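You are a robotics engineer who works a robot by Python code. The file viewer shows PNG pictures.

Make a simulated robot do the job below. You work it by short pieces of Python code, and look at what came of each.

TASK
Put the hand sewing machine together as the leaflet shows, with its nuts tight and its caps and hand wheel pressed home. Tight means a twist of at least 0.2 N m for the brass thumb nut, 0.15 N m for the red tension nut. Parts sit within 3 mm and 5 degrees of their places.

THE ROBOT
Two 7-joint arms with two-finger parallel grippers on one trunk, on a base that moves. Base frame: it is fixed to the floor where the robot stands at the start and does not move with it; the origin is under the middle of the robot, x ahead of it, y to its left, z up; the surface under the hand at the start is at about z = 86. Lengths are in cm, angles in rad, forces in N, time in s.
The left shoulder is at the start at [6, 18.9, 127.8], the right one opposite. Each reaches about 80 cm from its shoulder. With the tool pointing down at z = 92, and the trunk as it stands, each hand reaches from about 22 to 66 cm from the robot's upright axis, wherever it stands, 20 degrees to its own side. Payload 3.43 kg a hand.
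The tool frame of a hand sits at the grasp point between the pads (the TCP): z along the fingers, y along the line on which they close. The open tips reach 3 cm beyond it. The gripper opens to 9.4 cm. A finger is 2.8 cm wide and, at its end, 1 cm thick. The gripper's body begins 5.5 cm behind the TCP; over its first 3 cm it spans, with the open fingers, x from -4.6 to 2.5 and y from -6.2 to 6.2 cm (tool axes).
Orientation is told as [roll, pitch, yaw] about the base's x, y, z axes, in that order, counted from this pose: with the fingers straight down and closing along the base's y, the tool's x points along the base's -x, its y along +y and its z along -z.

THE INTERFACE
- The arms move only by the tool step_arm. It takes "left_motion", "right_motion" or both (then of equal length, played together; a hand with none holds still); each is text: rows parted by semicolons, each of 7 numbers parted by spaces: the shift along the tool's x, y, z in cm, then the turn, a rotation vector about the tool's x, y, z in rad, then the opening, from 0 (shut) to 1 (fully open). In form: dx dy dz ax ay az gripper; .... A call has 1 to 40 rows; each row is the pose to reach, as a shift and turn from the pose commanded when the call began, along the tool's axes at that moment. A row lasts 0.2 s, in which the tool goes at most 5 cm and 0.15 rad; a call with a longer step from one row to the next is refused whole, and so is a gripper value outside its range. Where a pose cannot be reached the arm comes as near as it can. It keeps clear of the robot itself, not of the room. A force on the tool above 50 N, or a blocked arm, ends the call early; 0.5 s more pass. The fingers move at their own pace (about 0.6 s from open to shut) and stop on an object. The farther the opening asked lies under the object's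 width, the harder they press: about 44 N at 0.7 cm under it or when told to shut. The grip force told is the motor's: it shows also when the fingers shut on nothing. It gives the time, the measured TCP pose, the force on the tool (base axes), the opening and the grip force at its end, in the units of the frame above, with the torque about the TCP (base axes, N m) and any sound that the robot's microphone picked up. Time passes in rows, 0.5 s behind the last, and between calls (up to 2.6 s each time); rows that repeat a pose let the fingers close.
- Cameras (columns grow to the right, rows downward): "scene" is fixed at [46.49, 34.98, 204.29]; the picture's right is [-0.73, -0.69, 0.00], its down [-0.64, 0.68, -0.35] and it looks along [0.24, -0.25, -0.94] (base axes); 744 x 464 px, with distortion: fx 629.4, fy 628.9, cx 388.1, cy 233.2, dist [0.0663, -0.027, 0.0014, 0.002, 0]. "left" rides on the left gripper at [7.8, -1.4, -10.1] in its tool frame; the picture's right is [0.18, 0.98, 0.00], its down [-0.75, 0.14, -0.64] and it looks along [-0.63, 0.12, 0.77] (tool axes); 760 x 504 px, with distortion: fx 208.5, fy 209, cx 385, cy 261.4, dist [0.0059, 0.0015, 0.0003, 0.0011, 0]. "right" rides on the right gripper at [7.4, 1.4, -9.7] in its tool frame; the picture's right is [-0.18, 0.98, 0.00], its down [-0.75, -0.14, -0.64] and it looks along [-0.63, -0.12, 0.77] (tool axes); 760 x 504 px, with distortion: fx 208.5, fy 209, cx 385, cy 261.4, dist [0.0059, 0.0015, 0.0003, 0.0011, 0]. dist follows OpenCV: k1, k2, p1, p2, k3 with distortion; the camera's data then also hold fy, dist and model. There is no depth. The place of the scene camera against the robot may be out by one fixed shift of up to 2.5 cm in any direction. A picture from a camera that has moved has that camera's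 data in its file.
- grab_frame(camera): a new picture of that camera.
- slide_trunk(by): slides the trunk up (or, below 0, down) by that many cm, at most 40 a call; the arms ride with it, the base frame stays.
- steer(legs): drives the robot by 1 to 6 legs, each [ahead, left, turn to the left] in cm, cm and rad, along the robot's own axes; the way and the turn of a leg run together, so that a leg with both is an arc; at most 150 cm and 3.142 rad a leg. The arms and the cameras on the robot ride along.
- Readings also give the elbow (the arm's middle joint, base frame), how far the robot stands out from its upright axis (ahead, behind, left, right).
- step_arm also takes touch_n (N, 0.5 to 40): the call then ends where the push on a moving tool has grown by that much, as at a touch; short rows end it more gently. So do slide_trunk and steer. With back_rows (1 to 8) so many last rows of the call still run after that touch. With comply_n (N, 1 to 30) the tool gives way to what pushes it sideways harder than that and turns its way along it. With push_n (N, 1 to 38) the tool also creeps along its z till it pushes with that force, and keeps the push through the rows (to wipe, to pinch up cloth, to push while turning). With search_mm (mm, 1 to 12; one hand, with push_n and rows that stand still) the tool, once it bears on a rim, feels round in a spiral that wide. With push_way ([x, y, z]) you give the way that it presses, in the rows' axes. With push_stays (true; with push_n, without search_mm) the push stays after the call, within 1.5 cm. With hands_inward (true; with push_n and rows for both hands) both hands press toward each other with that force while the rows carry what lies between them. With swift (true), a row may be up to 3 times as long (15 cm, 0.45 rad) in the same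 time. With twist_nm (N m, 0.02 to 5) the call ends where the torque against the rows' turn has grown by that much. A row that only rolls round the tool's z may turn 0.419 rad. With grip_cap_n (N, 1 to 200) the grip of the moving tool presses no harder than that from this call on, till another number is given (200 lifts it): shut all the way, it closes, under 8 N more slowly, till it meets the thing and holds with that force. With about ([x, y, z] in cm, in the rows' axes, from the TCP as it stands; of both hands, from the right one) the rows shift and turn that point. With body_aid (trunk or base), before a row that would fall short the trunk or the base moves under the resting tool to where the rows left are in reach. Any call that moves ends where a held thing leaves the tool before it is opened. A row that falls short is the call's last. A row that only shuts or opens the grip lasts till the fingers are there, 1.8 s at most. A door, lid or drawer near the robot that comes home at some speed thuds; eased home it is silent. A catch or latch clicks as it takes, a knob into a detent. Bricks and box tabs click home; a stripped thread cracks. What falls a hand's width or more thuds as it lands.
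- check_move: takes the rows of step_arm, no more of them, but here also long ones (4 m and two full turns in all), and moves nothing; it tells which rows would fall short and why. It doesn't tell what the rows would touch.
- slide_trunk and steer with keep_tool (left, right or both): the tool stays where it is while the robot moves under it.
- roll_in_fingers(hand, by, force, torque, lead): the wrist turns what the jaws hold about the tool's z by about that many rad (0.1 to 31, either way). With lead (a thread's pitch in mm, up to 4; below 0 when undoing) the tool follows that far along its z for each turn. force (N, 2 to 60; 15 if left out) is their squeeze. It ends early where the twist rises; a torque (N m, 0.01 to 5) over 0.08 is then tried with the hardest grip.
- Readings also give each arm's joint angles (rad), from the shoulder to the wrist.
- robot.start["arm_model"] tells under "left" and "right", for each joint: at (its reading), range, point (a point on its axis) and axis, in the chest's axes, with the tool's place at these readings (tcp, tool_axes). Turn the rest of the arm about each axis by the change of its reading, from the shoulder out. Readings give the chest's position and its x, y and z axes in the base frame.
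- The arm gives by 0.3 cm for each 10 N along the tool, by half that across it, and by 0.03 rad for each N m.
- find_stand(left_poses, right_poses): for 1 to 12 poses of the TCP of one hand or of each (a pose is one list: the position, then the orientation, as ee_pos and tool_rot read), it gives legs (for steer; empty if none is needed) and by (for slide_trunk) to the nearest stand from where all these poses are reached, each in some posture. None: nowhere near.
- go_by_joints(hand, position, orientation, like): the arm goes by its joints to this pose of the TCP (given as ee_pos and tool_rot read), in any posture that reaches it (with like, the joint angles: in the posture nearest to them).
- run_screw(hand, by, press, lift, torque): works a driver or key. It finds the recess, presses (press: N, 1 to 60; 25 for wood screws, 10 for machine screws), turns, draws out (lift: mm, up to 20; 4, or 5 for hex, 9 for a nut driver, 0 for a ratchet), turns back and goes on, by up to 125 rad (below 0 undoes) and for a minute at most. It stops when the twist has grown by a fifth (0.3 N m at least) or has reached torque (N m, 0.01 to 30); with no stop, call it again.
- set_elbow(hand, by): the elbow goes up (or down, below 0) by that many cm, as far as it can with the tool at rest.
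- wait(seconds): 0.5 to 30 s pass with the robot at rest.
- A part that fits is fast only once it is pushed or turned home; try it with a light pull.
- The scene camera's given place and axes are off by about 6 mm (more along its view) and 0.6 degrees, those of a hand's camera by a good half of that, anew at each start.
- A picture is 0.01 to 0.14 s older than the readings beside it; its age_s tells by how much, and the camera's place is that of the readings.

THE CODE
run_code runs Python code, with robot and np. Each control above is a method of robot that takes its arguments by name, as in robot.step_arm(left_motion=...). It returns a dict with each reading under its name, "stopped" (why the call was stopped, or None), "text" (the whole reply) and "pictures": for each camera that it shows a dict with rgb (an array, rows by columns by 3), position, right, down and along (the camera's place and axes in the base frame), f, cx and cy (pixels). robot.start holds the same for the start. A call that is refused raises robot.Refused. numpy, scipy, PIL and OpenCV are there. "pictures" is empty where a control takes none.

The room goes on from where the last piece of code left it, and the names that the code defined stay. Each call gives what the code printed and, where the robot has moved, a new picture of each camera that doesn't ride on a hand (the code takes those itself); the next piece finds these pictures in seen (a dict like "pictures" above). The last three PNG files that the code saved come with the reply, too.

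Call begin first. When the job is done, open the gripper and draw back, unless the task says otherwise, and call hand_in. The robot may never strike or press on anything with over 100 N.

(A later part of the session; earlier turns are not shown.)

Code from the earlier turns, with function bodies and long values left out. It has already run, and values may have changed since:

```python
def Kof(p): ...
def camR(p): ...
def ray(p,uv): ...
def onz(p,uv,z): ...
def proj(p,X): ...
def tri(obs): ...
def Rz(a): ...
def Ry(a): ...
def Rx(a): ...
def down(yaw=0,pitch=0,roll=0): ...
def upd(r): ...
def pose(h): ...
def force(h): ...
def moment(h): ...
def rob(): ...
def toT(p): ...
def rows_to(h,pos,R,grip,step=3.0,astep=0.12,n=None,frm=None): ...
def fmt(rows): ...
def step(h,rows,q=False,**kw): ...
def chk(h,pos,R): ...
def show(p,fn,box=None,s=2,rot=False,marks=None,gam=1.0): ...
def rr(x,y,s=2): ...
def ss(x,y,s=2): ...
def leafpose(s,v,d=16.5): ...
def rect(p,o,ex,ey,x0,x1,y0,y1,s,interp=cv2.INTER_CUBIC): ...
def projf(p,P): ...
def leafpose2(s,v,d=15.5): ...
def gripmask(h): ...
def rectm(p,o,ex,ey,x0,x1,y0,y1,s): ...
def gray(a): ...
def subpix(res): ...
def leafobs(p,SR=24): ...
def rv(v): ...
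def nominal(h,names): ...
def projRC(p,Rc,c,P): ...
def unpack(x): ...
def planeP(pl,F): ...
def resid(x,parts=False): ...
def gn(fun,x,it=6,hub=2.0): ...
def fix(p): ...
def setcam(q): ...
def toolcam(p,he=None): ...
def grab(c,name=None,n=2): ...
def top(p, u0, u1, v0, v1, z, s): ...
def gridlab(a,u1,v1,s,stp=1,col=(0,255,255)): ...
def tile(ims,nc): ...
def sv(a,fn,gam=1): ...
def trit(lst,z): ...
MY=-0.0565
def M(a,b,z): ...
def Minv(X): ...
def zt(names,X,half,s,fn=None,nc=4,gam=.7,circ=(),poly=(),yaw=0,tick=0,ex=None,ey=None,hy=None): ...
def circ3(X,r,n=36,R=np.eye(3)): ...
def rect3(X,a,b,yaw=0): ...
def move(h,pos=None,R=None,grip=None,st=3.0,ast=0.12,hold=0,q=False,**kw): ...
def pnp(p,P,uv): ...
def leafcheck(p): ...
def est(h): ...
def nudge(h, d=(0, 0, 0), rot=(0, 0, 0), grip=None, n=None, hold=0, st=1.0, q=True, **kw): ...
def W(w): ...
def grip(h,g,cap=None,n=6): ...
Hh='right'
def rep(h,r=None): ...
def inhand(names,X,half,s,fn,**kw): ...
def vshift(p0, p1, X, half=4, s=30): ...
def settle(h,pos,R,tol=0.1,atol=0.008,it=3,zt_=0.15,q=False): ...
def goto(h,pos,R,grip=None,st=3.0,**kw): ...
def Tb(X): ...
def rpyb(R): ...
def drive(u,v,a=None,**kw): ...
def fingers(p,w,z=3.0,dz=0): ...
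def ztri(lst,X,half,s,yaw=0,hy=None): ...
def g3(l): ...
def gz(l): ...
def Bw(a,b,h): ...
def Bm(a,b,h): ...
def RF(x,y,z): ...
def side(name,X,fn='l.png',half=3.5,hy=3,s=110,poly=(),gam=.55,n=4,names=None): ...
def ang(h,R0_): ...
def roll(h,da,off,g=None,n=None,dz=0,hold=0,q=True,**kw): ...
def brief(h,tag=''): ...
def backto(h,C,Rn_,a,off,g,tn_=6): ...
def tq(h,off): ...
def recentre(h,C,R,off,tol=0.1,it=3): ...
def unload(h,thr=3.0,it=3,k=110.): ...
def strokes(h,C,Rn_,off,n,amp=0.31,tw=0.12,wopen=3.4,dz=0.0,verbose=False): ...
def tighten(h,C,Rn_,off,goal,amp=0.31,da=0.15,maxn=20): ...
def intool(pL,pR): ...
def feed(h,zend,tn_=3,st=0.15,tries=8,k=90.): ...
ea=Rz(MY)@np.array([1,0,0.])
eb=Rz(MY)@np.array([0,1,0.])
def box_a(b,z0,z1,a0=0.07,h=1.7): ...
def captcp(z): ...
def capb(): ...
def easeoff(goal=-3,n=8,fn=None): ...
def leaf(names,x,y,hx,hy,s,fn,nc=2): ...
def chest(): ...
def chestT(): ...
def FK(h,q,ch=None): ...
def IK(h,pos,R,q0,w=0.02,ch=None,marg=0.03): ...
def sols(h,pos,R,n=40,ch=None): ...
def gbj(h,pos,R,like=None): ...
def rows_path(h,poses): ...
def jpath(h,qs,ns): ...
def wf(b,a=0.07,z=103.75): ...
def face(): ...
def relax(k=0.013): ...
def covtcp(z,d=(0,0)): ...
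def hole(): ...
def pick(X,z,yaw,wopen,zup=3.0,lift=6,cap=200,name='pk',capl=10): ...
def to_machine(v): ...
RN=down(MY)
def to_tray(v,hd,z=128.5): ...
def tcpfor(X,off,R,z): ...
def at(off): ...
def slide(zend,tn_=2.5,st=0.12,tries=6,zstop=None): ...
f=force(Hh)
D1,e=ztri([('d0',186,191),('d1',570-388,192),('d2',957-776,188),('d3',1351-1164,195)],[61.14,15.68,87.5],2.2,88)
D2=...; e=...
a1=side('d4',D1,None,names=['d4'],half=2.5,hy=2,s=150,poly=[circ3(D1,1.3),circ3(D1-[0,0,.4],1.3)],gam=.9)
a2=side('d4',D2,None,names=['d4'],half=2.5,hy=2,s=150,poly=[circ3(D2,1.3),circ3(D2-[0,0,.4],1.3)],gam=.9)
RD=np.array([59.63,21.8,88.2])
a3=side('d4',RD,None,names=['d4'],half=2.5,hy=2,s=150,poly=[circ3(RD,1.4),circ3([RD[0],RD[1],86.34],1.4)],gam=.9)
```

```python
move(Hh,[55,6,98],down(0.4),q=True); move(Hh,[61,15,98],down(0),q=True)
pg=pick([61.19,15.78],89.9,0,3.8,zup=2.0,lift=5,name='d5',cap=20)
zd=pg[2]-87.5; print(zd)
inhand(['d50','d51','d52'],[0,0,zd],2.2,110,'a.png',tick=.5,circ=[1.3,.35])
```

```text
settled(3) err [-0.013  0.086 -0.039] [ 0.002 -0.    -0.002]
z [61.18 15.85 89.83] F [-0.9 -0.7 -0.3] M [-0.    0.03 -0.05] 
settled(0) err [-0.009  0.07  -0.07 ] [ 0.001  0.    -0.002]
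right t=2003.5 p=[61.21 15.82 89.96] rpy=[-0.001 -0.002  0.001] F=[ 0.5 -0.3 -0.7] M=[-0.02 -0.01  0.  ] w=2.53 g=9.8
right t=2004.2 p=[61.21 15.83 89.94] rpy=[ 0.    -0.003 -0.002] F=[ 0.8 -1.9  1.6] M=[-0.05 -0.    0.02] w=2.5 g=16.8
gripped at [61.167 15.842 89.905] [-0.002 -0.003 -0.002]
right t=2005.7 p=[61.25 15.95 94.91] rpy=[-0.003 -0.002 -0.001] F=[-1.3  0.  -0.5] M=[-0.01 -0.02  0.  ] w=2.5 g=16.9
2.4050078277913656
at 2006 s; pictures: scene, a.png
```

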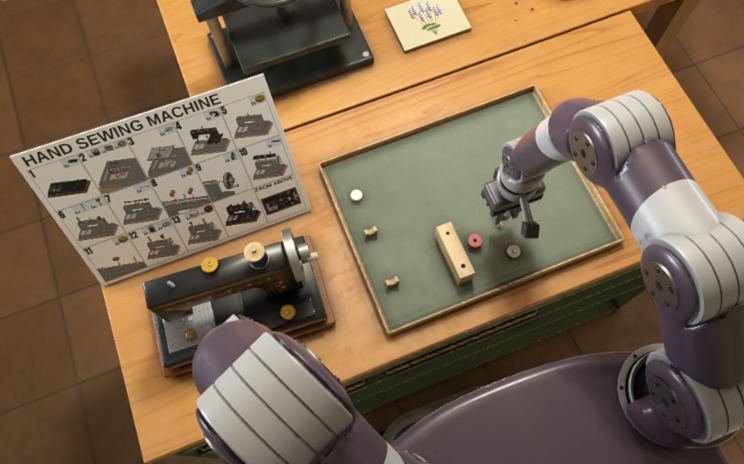

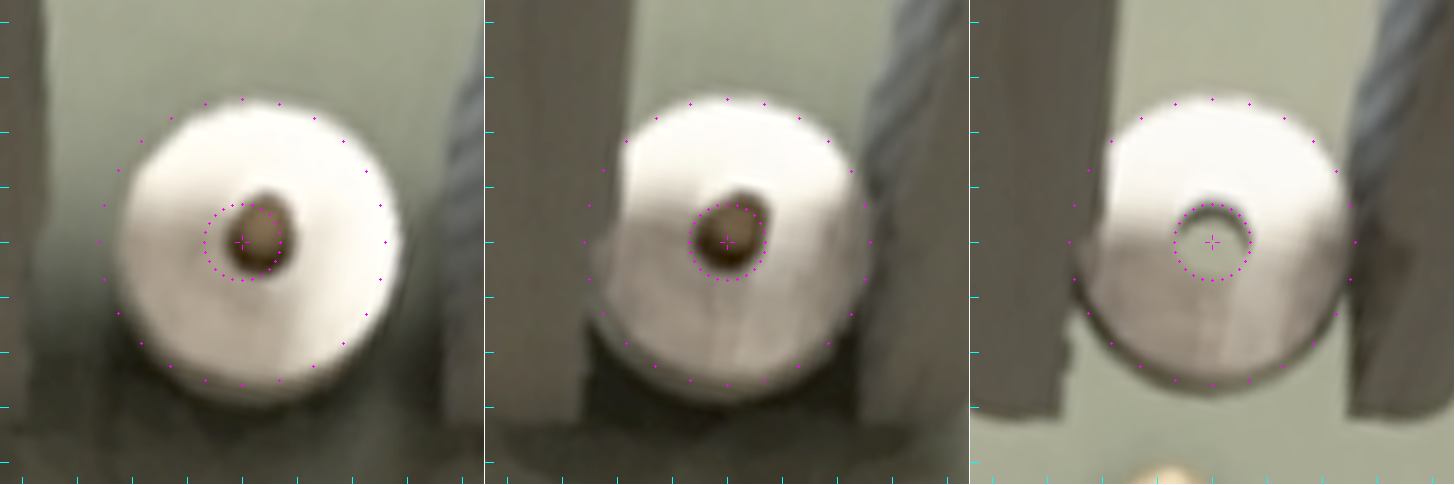

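```python
to_machine(80)
SP=M(0.03,14.98,108.15)
DO=[-0.04,0,2.8]
move(Hh,tcpfor(SP,DO,RN,119),RN,q=True)
goto(Hh,tcpfor(SP,DO,RN,114.5),RN); grab('right','d6',n=3)
goto(Hh,tcpfor(SP,DO,RN,111.4),RN,tol=0.05,atol=0.006); grab('right','d7',n=3); print(at(DO))
move('left',[48,96,118],down(-0.2),q=True); move('left',[52,91,106],down(0.0),q=True)
grab('left','d7l',n=4)
zt(['d6','d7'],SP,2.5,130,'a.png',tick=.5,circ=[.3],yaw=MY,gam=.7)
p,R=est(Hh)
side('d7l',SP,'l.png',names=['d7l'],half=4,hy=4,s=110,poly=[circ3(SP,.3),circ3(p+R@np.array(DO),1.3)])
```

```text
robot [16.556 79.953 -0.013] None [41.1, 26.2, 34.5, 26.4]
right t=2015.1 p=[ 52.4   65.74 121.29] rpy=[ 0.001  0.004 -0.713] F=[0.3 0.7 0.1] M=[-0.01 -0.    0.02] w=2.5 g=16.4
settled(3) err [-0.118 -0.016 -0.017] [-0.001 -0.    -0.001]
settled(3) err [ 0.073 -0.144  0.052] [ 0.006 -0.     0.004]
[  0.11   14.857 108.652]
at 2025 s; pictures: scene, a.png, l.png
```

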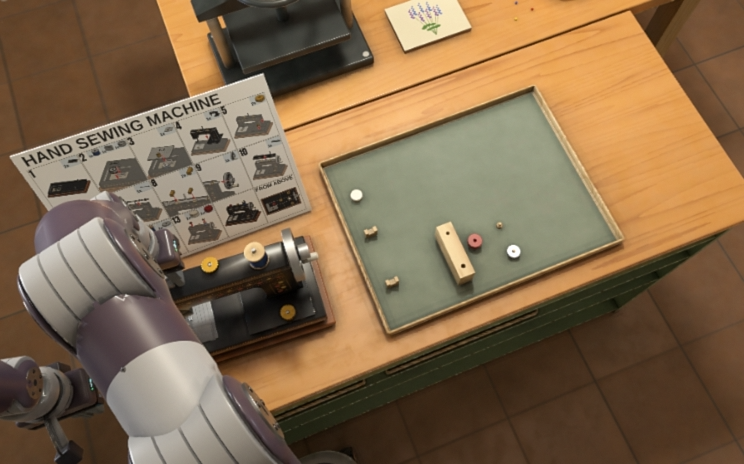

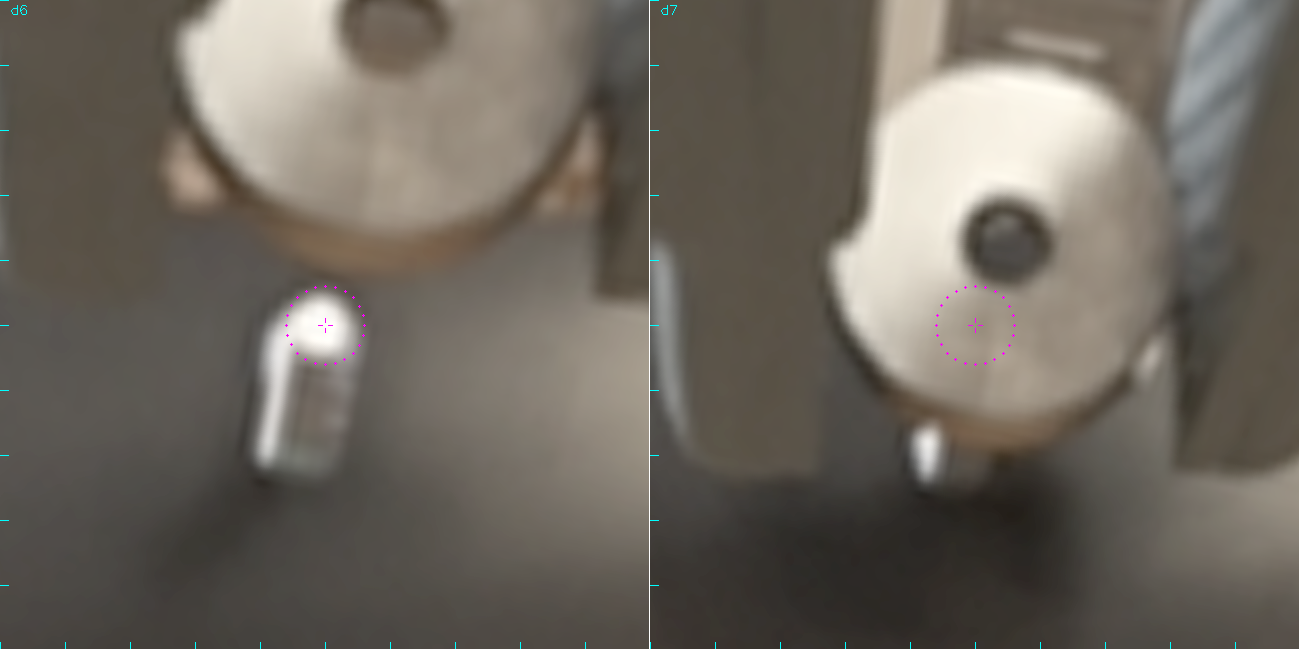

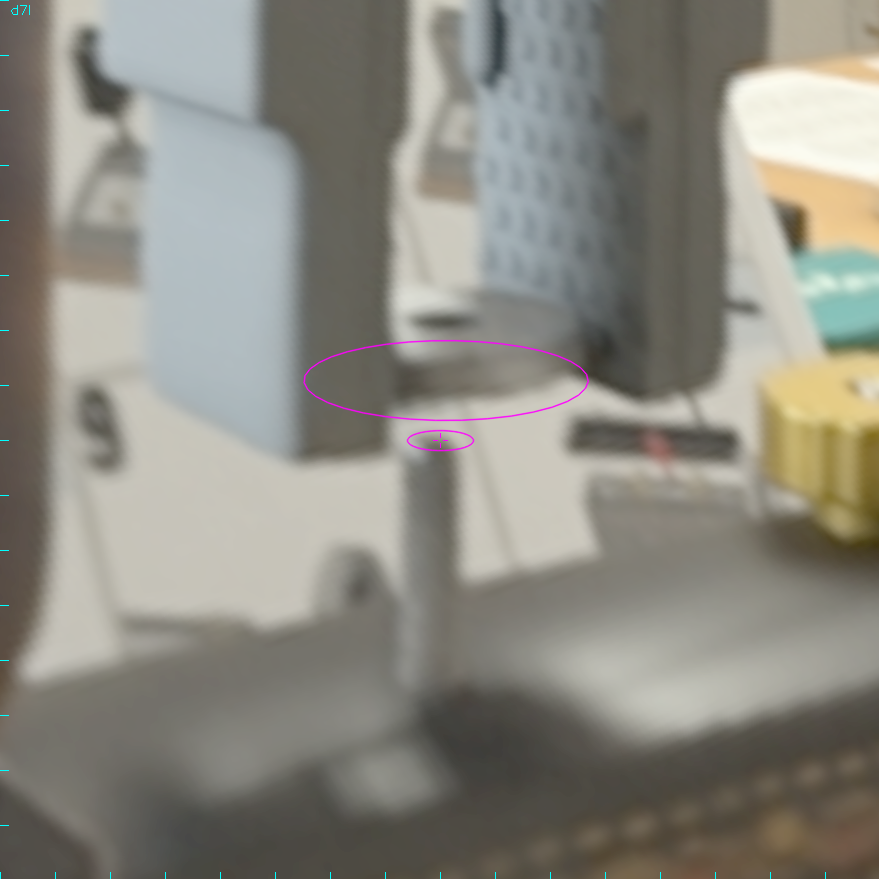

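```python
SP=M(0.03,15.0,108.12)
settle(Hh,tcpfor(SP,DO,RN,111.15),RN,tol=0.05,atol=0.008,it=4); print(at(DO))
ok=feed(Hh,110.2,tn_=2,st=0.08); print(ok,at(DO))
grab('right','d8',n=3); grab('left','d8l',n=3)
zt(['d8'],SP,2.5,130,'a.png',tick=.5,circ=[.3],yaw=MY,gam=.7)
p,R=est(Hh)
side('d8l',SP,'l.png',names=['d8l'],half=4,hy=4,s=110,poly=[circ3(SP,.3)])
```

```text
settled(3) err [-0.046 -0.012  0.082] [ 0.002 -0.006  0.004]
[  0.001  14.992 108.432]
right t=2029.4 p=[ 64.93  74.27 110.89] rpy=[ 0.002 -0.005 -0.051] F=[ 0.4  0.1 -0.7] M=[ 0.02 -0.02 -0.01] w=2.5 g=16.5 | stopped in row 8 (right hand): the force on the tool changed by as much as was asked; the commanded pose now lies on the row's line, as far along as the tool got
z [ 64.9   74.31 110.77] F [ 0.4  0.1 -0.7] M [ 0.02 -0.02 -0.01] stop
False [  0.188  15.124 107.969]
at 2029 s; pictures: scene, a.png, l.png
```

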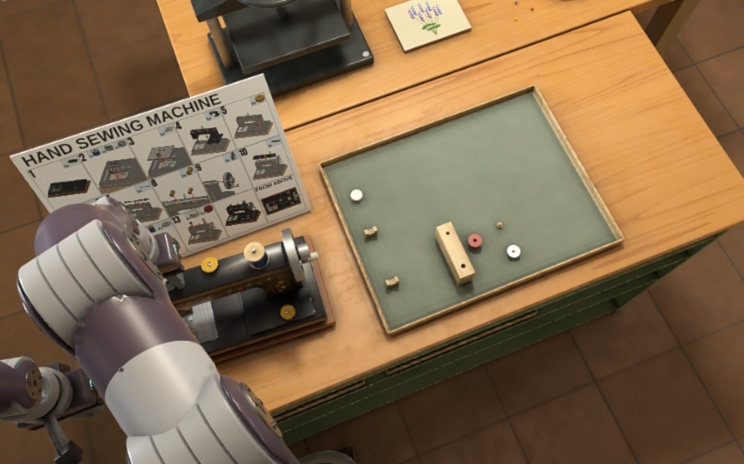

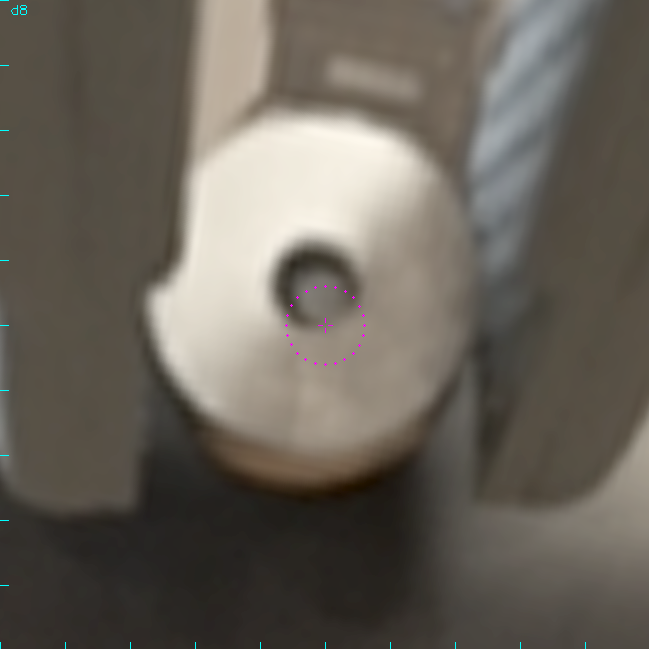

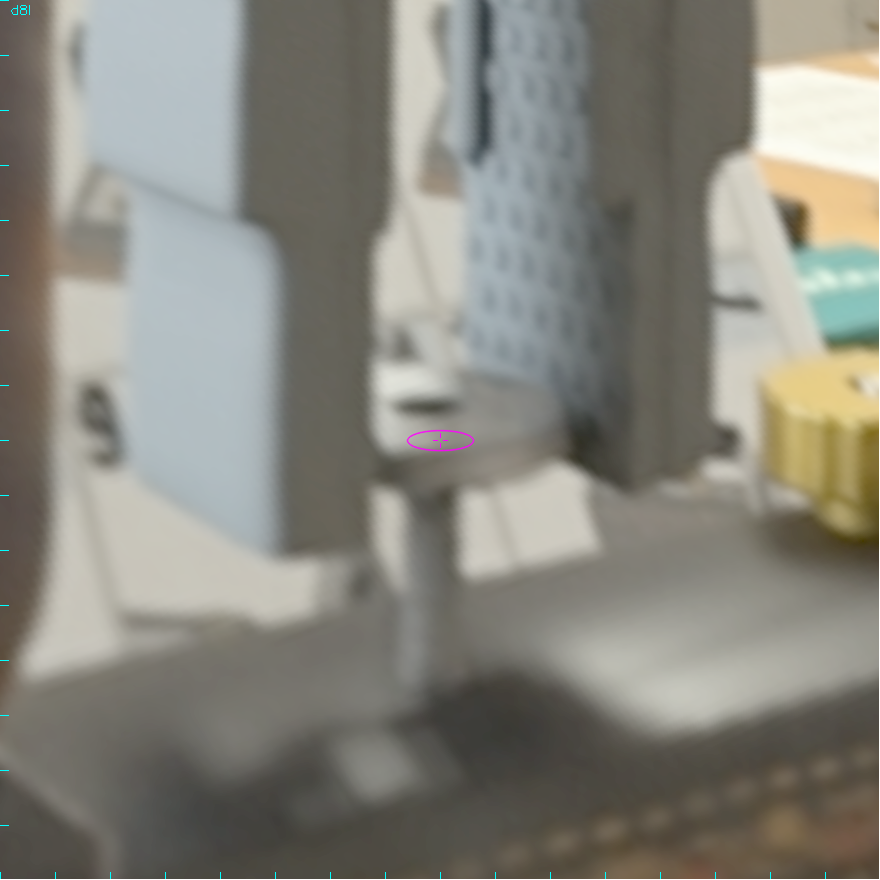

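```python
nudge(Hh,-0.09*ea-0.05*eb,hold=1); print(at(DO),force(Hh))
ok=feed(Hh,110.2,tn_=2,st=0.08); print(ok,at(DO))
if ok:
    ok=slide(108.8,tn_=2.5,st=0.1,zstop=109.15); print(ok,at(DO))
grab('right','d9',n=3); grab('left','d9l',n=3)
zt(['d9'],SP,2.5,130,'a.png',tick=.5,circ=[.3],yaw=MY,gam=.7)
side('d9l',SP,'l.png',names=['d9l'],half=4,hy=4,s=110,poly=[circ3(SP,.3)])
```

```text
[ -0.015  14.928 107.905] [2.15  0.139 2.8  ]
right t=2032.0 p=[ 64.63  74.11 110.79] rpy=[-0.003  0.    -0.06 ] F=[1.6 0.9 0.4] M=[ 0.   -0.03  0.  ] w=2.5 g=16.6 | stopped in row 4 (right hand): the force on the tool changed by as much as was asked; the commanded pose now lies on the row's line, as far along as the tool got
z [ 64.68  74.11 110.74] F [1.6 0.9 0.4] M [ 0.   -0.03  0.  ] stop
False [ -0.042  14.899 107.94 ]
at 2032 s; pictures: scene, a.png, l.png
```

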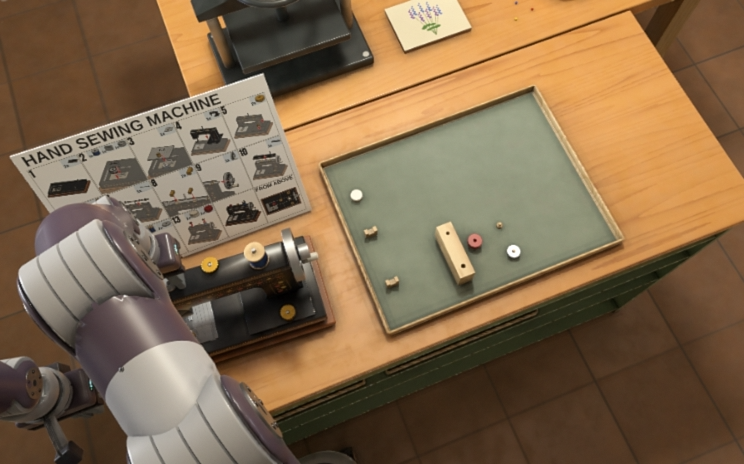

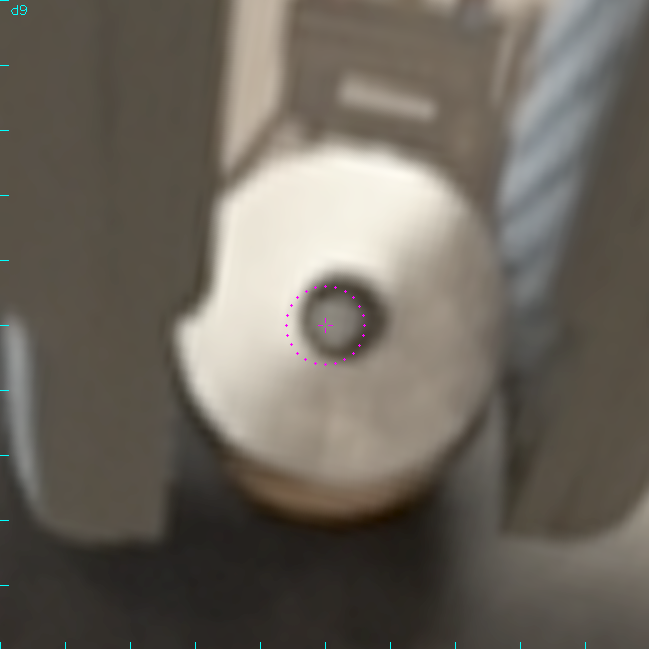

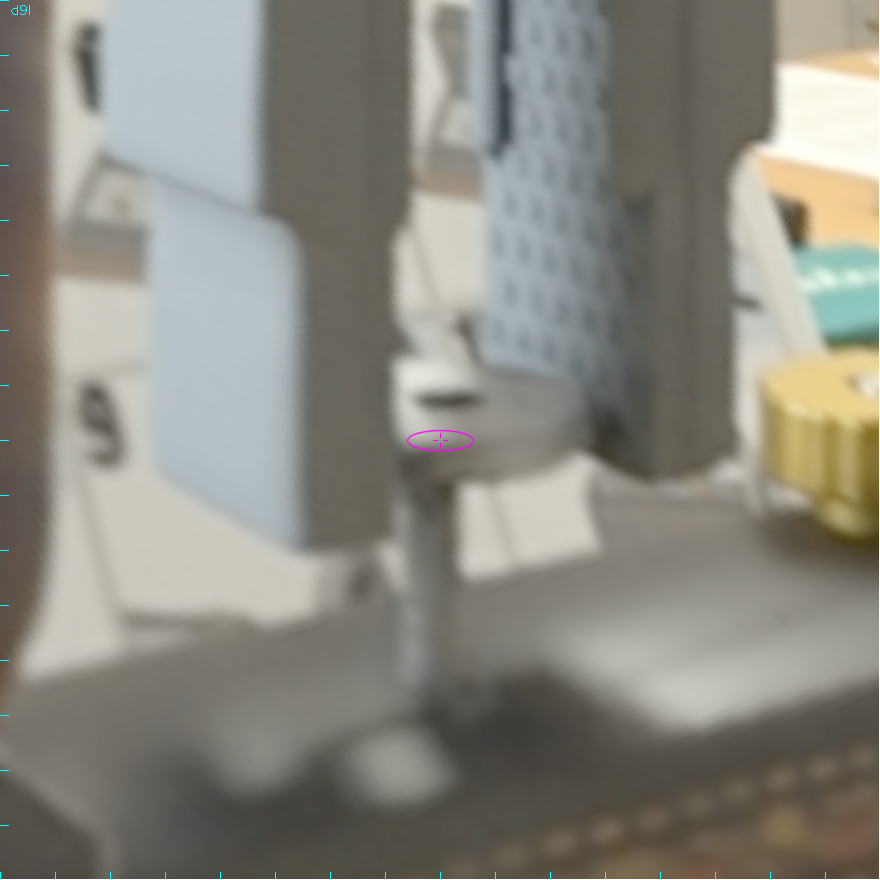

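```python
nudge(Hh,0.04*ea+0.05*eb,hold=1); print(at(DO),force(Hh))
r=step(Hh,[[0,0,0,0,0,0,0]]*6,push_n=3); print(at(DO))
grab('right','d10',n=3); grab('left','d10l',n=3)
zt(['d10'],SP,2.5,130,'a.png',tick=.5,circ=[.3],yaw=MY,gam=.7)
side('d10l',SP,'l.png',names=['d10l'],half=4,hy=4,s=110,poly=[circ3(SP,.3)])
```

```text
[ -0.044  14.945 107.926] [-0.099 -0.49   1.6  ]
right t=2033.9 p=[ 64.7   74.18 110.72] rpy=[-0.003 -0.001 -0.06 ] F=[ 1.  -1.3  2.1] M=[-0.   -0.01 -0.03] w=2.5 g=16.4
[  0.024  14.972 107.866]
at 2034 s; pictures: scene, a.png, l.png
```

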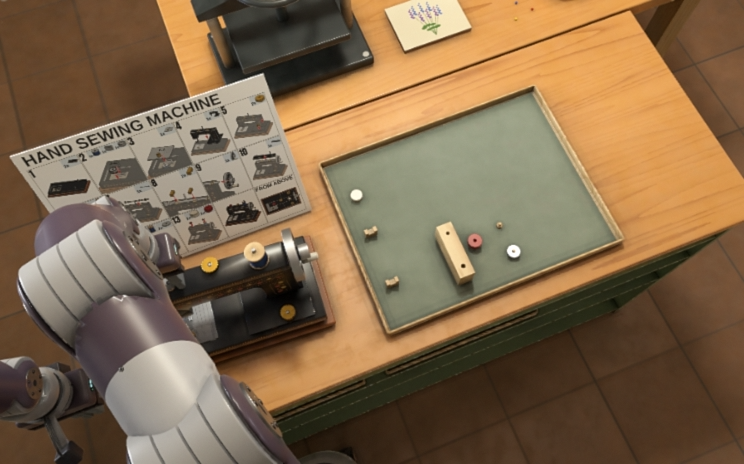

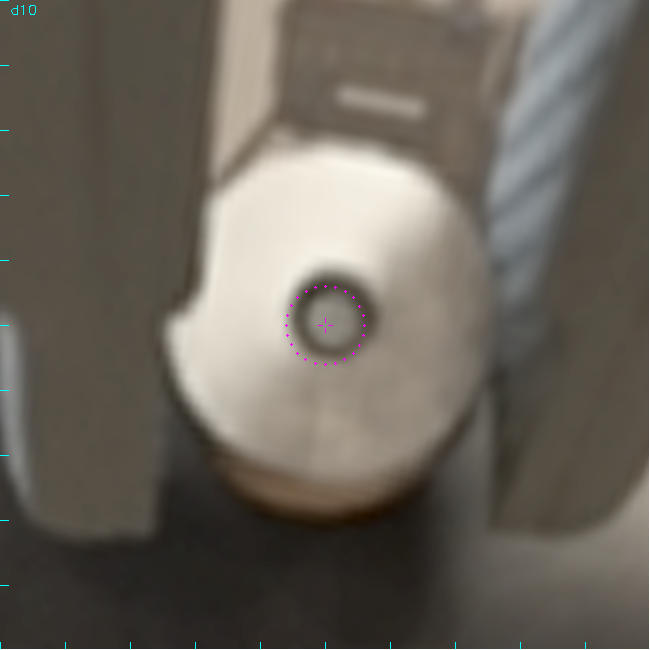

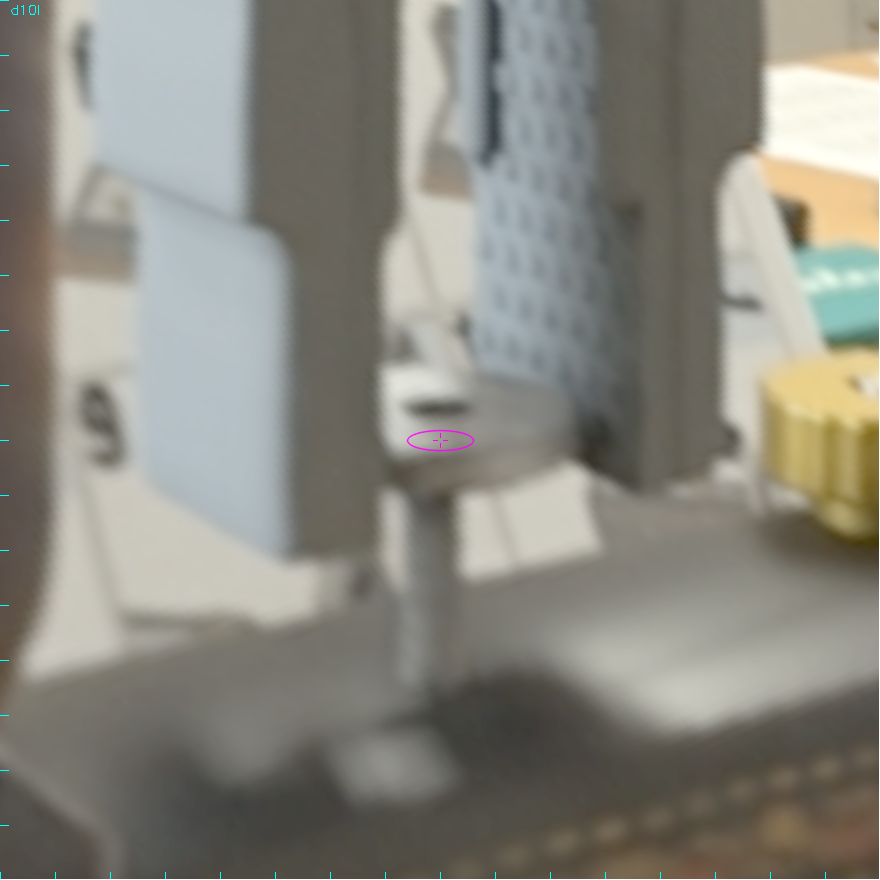

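```python
nudge(Hh,0.06*ea-0.01*eb,hold=1); print(at(DO),force(Hh))
r=step(Hh,[[0,0,0,0,0,0,0]]*8,push_n=3.5); print(at(DO))
grab('right','d11',n=3); grab('left','d11l',n=3)
zt(['d11'],SP,2.5,130,'a.png',tick=.5,circ=[.3],yaw=MY,gam=.7)
side('d11l',SP,'l.png',names=['d11l'],half=4,hy=4,s=110,poly=[circ3(SP,.3)])
```

```text
[ -0.104  15.01  107.924] [ 0.894 -0.017  1.6  ]
right t=2036.2 p=[ 64.61  74.27 110.8 ] rpy=[-0.003 -0.001 -0.06 ] F=[ 1.4 -1.1  3.3] M=[-0.03  0.02  0.02] w=2.5 g=16.3
[ -0.054  15.035 107.9  ]
at 2036 s; pictures: scene, a.png, l.png
```

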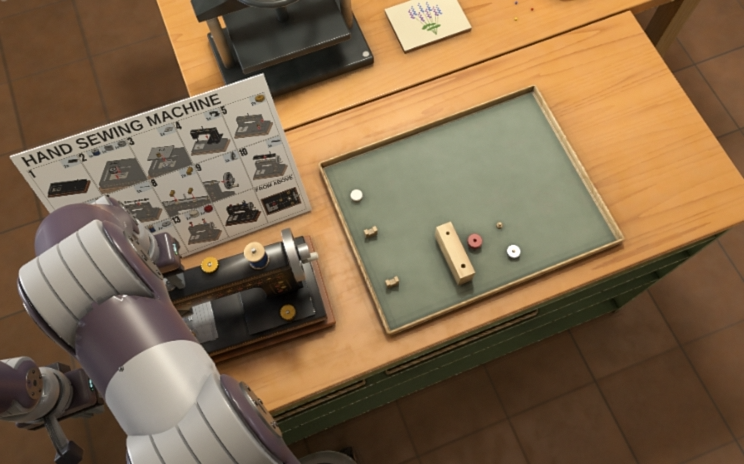

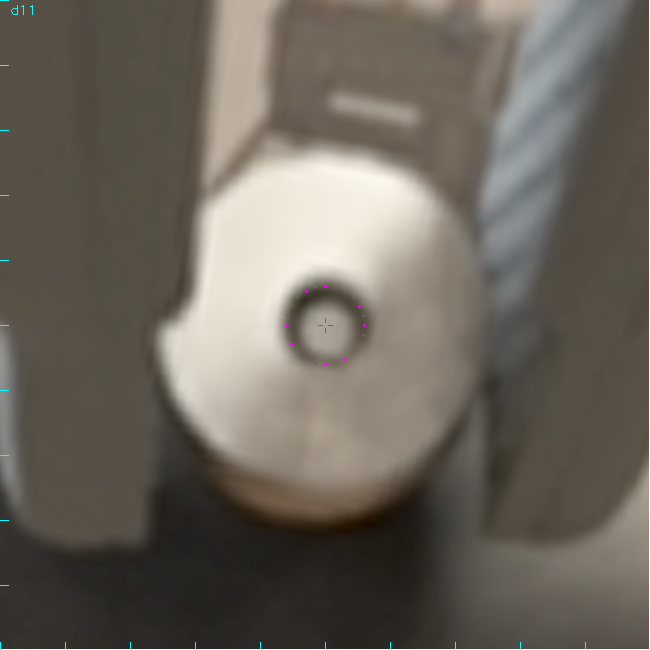

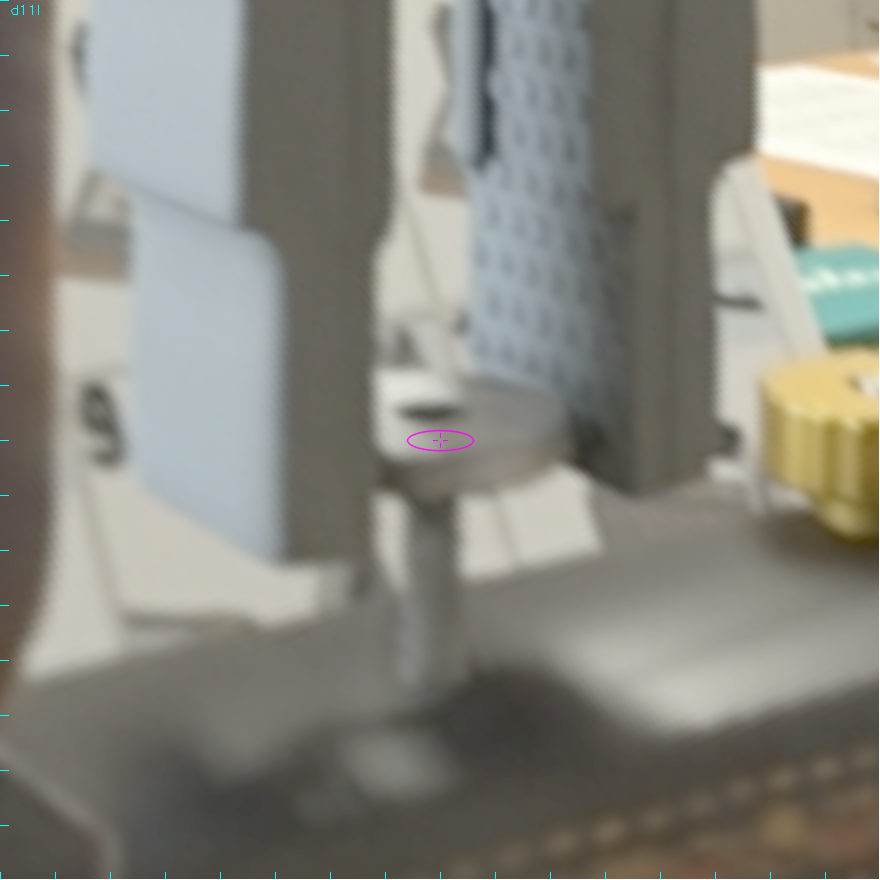

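```python
grip(Hh,0,cap=35,n=3)
nudge(Hh,0.07*ea-0.02*eb+[0,0,0.03],hold=1); print(at(DO),force(Hh))
if at(DO)[2]>107.75:
    r=step(Hh,[[0,0,0,0,0,0,0]]*5,push_n=4,search_mm=1.5); print(at(DO))
grab('right','d12',n=3); grab('left','d12l',n=3)
zt(['d12'],SP,2.5,130,'a.png',tick=.5,circ=[.3],yaw=MY,gam=.7)
side('d12l',SP,'l.png',names=['d12l'],half=4,hy=4,s=110,poly=[circ3(SP,.3)])
```

```text
right t=2036.9 p=[ 64.59  74.25 110.8 ] rpy=[-0.004 -0.004 -0.06 ] F=[ 2.  -0.6  1.1] M=[-0.03 -0.06 -0.01] w=2.49 g=33.2
[ -0.064  15.016 107.908] [-0.068 -1.251  2.7  ]
right t=2052.1 p=[ 64.89  74.12 109.11] rpy=[ 0.008 -0.001 -0.049] F=[ 0.4  2.2 -0.1] M=[ 0.05 -0.01 -0.03] w=2.49 g=33.9 | the right tool went since the first touch: [-0.07, -0.15, 0.04] / stopped in row 5 (right hand): it sank and bears again, or is held from two sides; the commanded pose is now the measured one
[  0.167  14.879 106.249]
at 2052 s; pictures: scene, a.png, l.png
```

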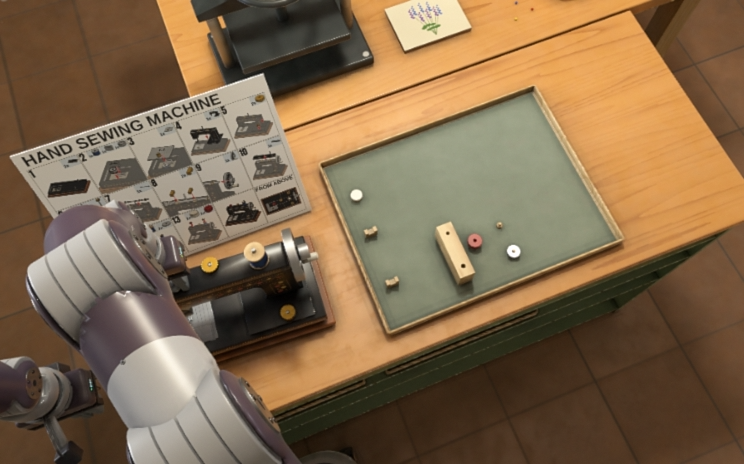

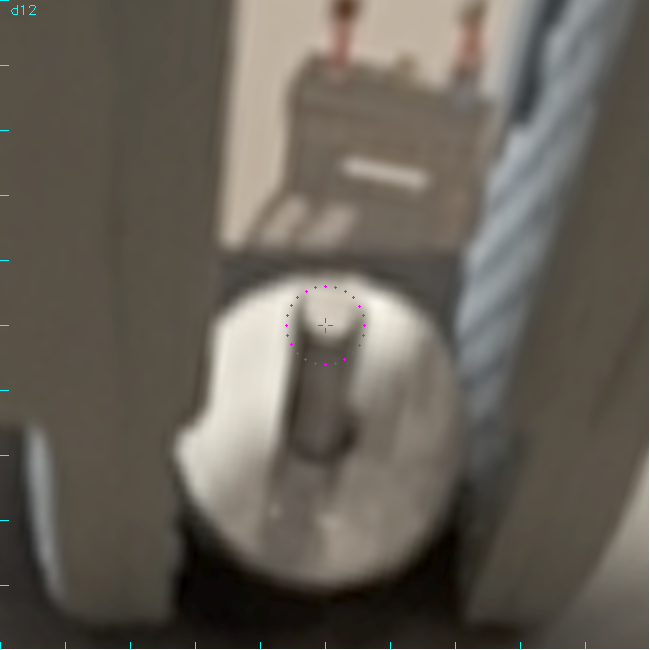

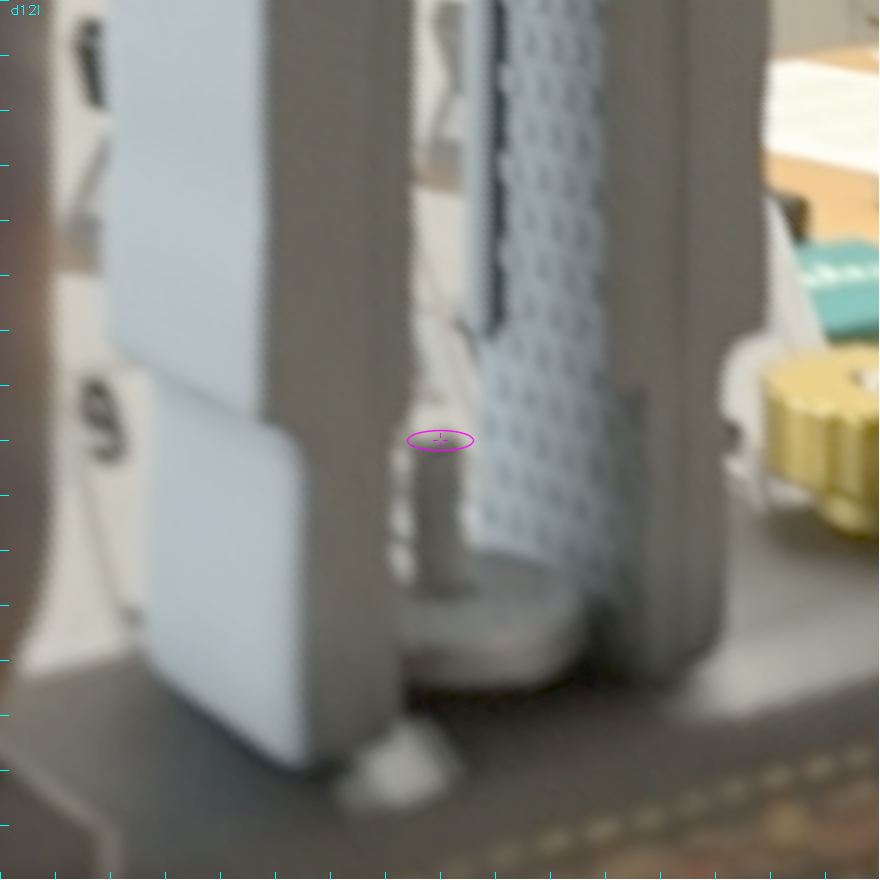

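```python
nudge(Hh,[0,0.02,0.05],hold=1)
grip(Hh,W(3.7),n=4)
nudge(Hh,[0,0,6],st=1.2,hold=2); rep(Hh)
grab('right','d13',n=3); grab('left','d13l',n=4)
zt(['d13'],SP,2.5,130,'a.png',tick=.5,circ=[.3],yaw=MY,gam=.7)
side('d13l',SP-[0,0,1],'l.png',names=['d13l'],half=4,hy=3,s=130,poly=[circ3(SP,.3),circ3([SP[0],SP[1],106.35],1.3)])
```

```text
right t=2053.8 p=[ 64.87  74.08 109.16] rpy=[ 0.008  0.001 -0.049] F=[ 0.9  0.6 -0.6] M=[-0.03  0.01  0.01] w=3.68 g=0.1
right t=2055.8 p=[ 64.87  73.91 115.01] rpy=[ 0.008  0.001 -0.049] F=[-0.6  0.1 -0.4] M=[-0.02  0.02 -0.02] w=3.68 g=0.0
at 2056 s; pictures: scene, a.png, l.png
```

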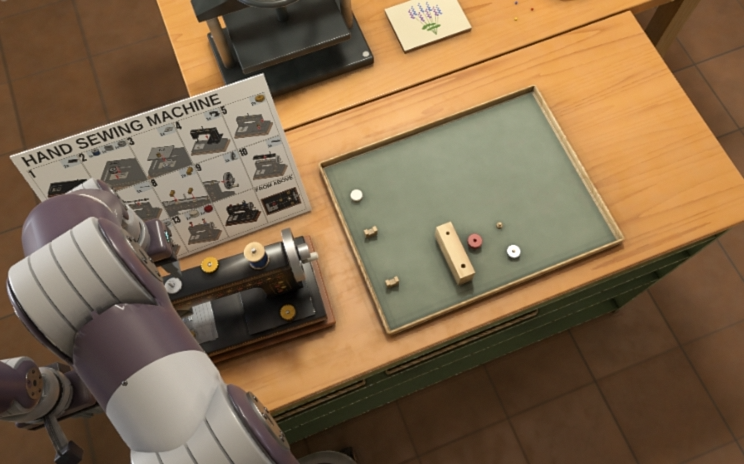

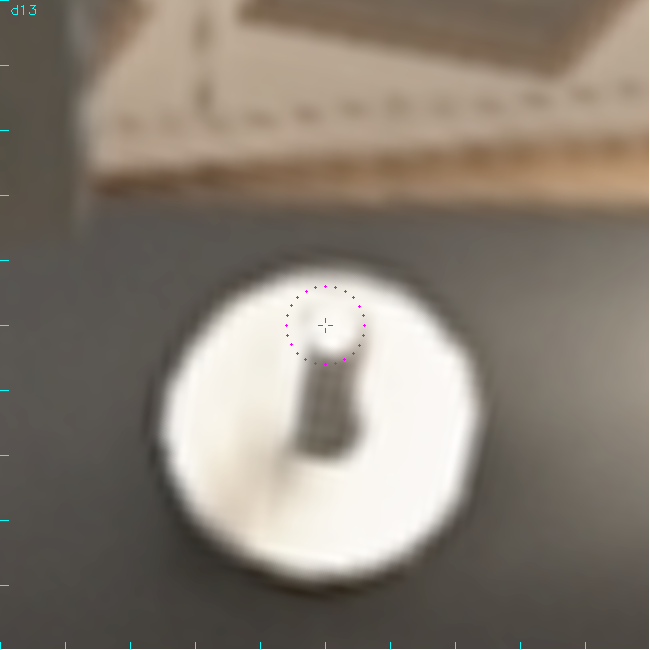

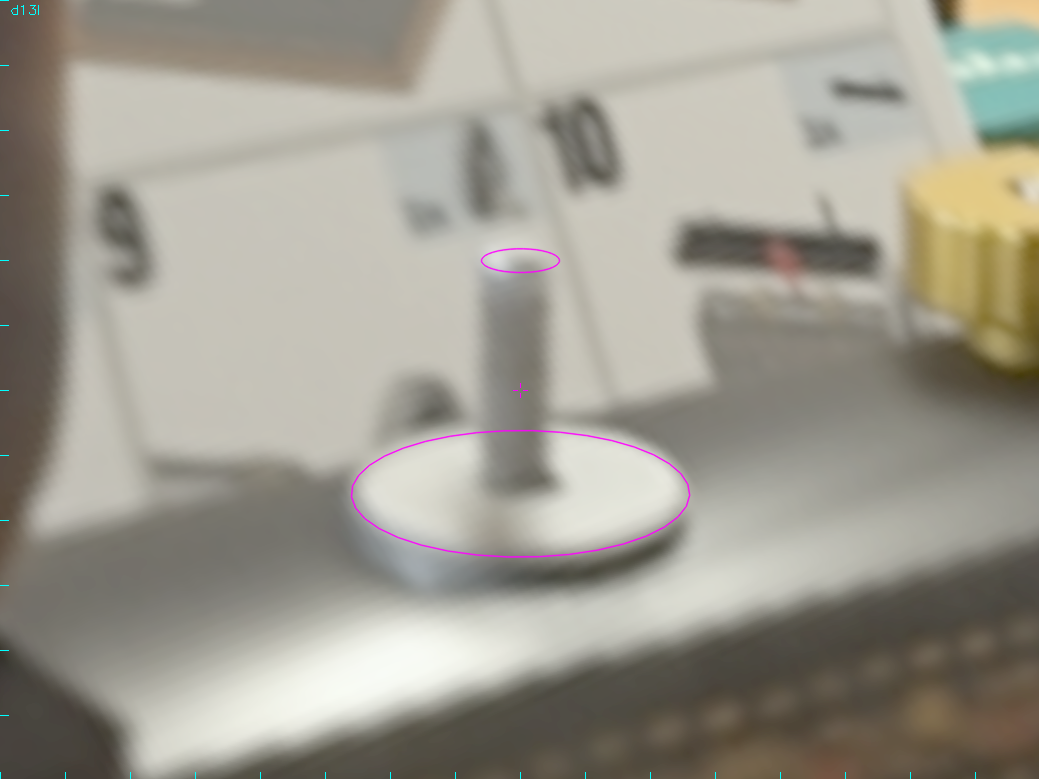

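```python
move('left',[48,96,118],down(0.0),q=True); move('left',RF(27.5,30,122),down(0),q=True)
to_tray(34,0)
move(Hh,[55.2,15.7,98],down(0),grip=W(3.8),q=True)
pg=pick([55.16,15.66],89.95,0,3.8,zup=2.0,lift=5,name='e0',cap=30)
zd=pg[2]-87.5; print(zd)
inhand(['e00','e01','e02'],[0,0,zd],2.2,110,'a.png',tick=.5,circ=[1.3,.35])
```

```text
robot [16.541 33.824  0.001] None [41.0, 25.2, 35.0, 26.6]
[29.75, 23.56, 128.53] [ 52.53   19.922 109.9  ] [ 44.2    64.198 111.17 ]
settled(1) err [0.026 0.013 0.079] [ 0.005  0.001 -0.002]
z [55.19 15.63 90.09] F [-0.  -0.4  0.3] M [0.04 0.01 0.01] 
settled(3) err [-0.051 -0.028 -0.053] [ 0.005  0.003 -0.001]
right t=2077.0 p=[55.04 15.75 89.87] rpy=[-0.003  0.    -0.003] F=[-0.2 -0.5  0.6] M=[ 0.01  0.02 -0.02] w=2.52 g=10.8
right t=2077.7 p=[55.01 15.79 89.83] rpy=[-0.003  0.    -0.003] F=[ 0.1  0.5 -0.5] M=[-0.01 -0.04 -0.02] w=2.51 g=28.7
gripped at [55.098 15.733 89.825] [-0.004 -0.    -0.002]
right t=2079.5 p=[55.31 15.63 94.86] rpy=[-0.003  0.    -0.003] F=[ 0.  -0.5 -1.2] M=[ 0.01 -0.03 -0.01] w=2.51 g=29.0
2.325291781521571
at 2079 s; pictures: scene, a.png
```

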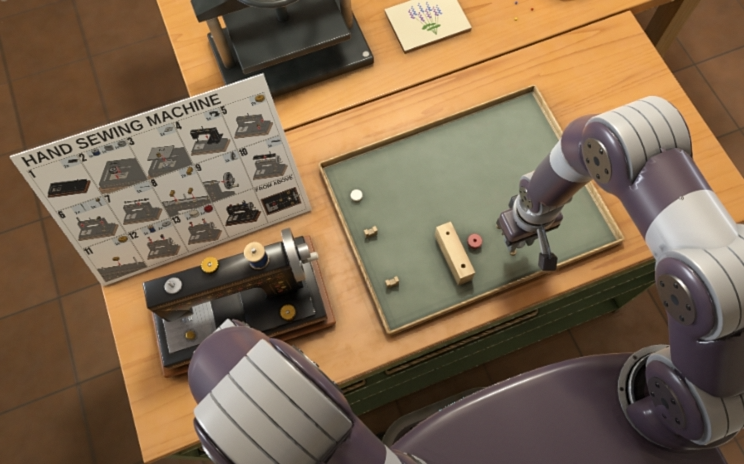

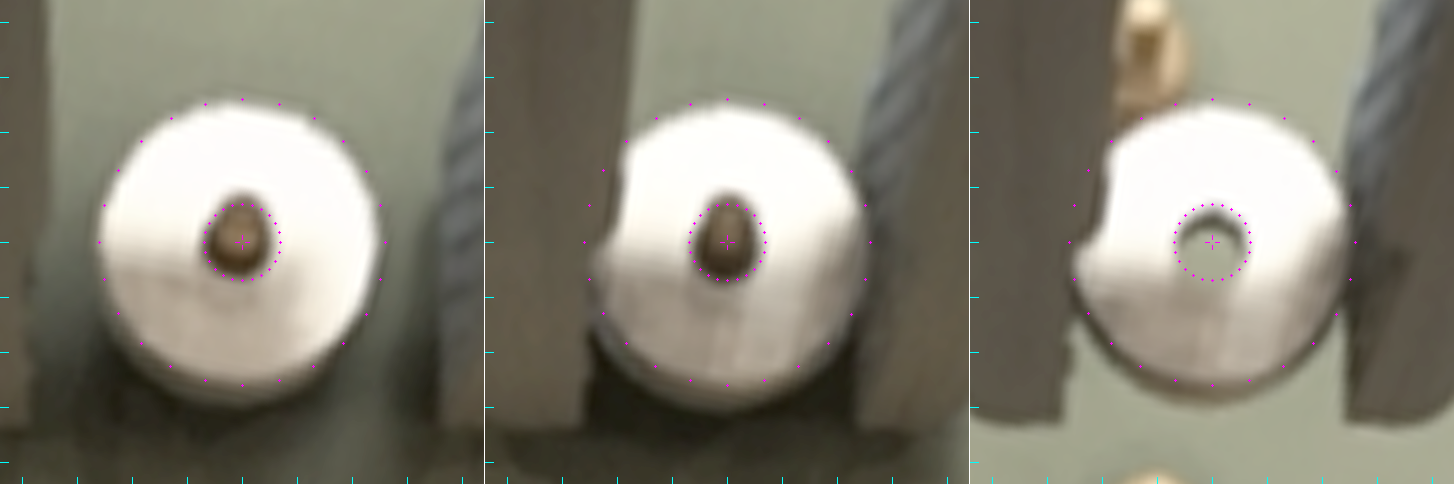

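```python
to_machine(80)
SP=M(0.07,14.98,108.12)
DO=[0.02,0,2.7]
move(Hh,tcpfor(SP,DO,RN,119),RN,q=True)
goto(Hh,tcpfor(SP,DO,RN,113),RN)
goto(Hh,tcpfor(SP,DO,RN,111.15),RN,tol=0.05,atol=0.008,it=4); print(at(DO))
ok=feed(Hh,110.1,tn_=2,st=0.08); print(ok,at(DO))
grab('right','e1',n=3)
if not ok and at(DO)[2]>107.7:
    r=step(Hh,[[0,0,0,0,0,0,0]]*5,push_n=3.5,search_mm=1.5); print(at(DO))
grab('right','e2',n=3)
move('left',[48,96,118],down(-0.2),q=True); move('left',[52,91,106],down(0.0),q=True); grab('left','e2l',n=3)
zt(['e1','e2'],SP,2.5,130,'a.png',tick=.5,circ=[.3],yaw=MY,gam=.7)
side('e2l',SP,'l.png',names=['e2l'],half=4,hy=4,s=110,poly=[circ3(SP,.3)])
```

```text
robot [16.439 80.175 -0.011] None [40.8, 24.8, 35.1, 26.4]
right t=2088.6 p=[ 52.15  65.79 121.66] rpy=[ 0.002 -0.003 -0.709] F=[-1.  -0.2  0.2] M=[-0.03 -0.06  0.03] w=2.51 g=29.1
settled(1) err [ 0.065 -0.03   0.066] [ 0.001 -0.004 -0.003]
settled(1) err [ 0.022 -0.028  0.018] [0.004 0.004 0.005]
[  0.081  14.963 108.469]
z [ 64.77  74.23 110.2 ] F [-0.3 -0.1 -0.5] M [ 0.01  0.   -0.02] 
True [ -0.027  15.039 107.498]
at 2100 s; pictures: scene, a.png, l.png
```

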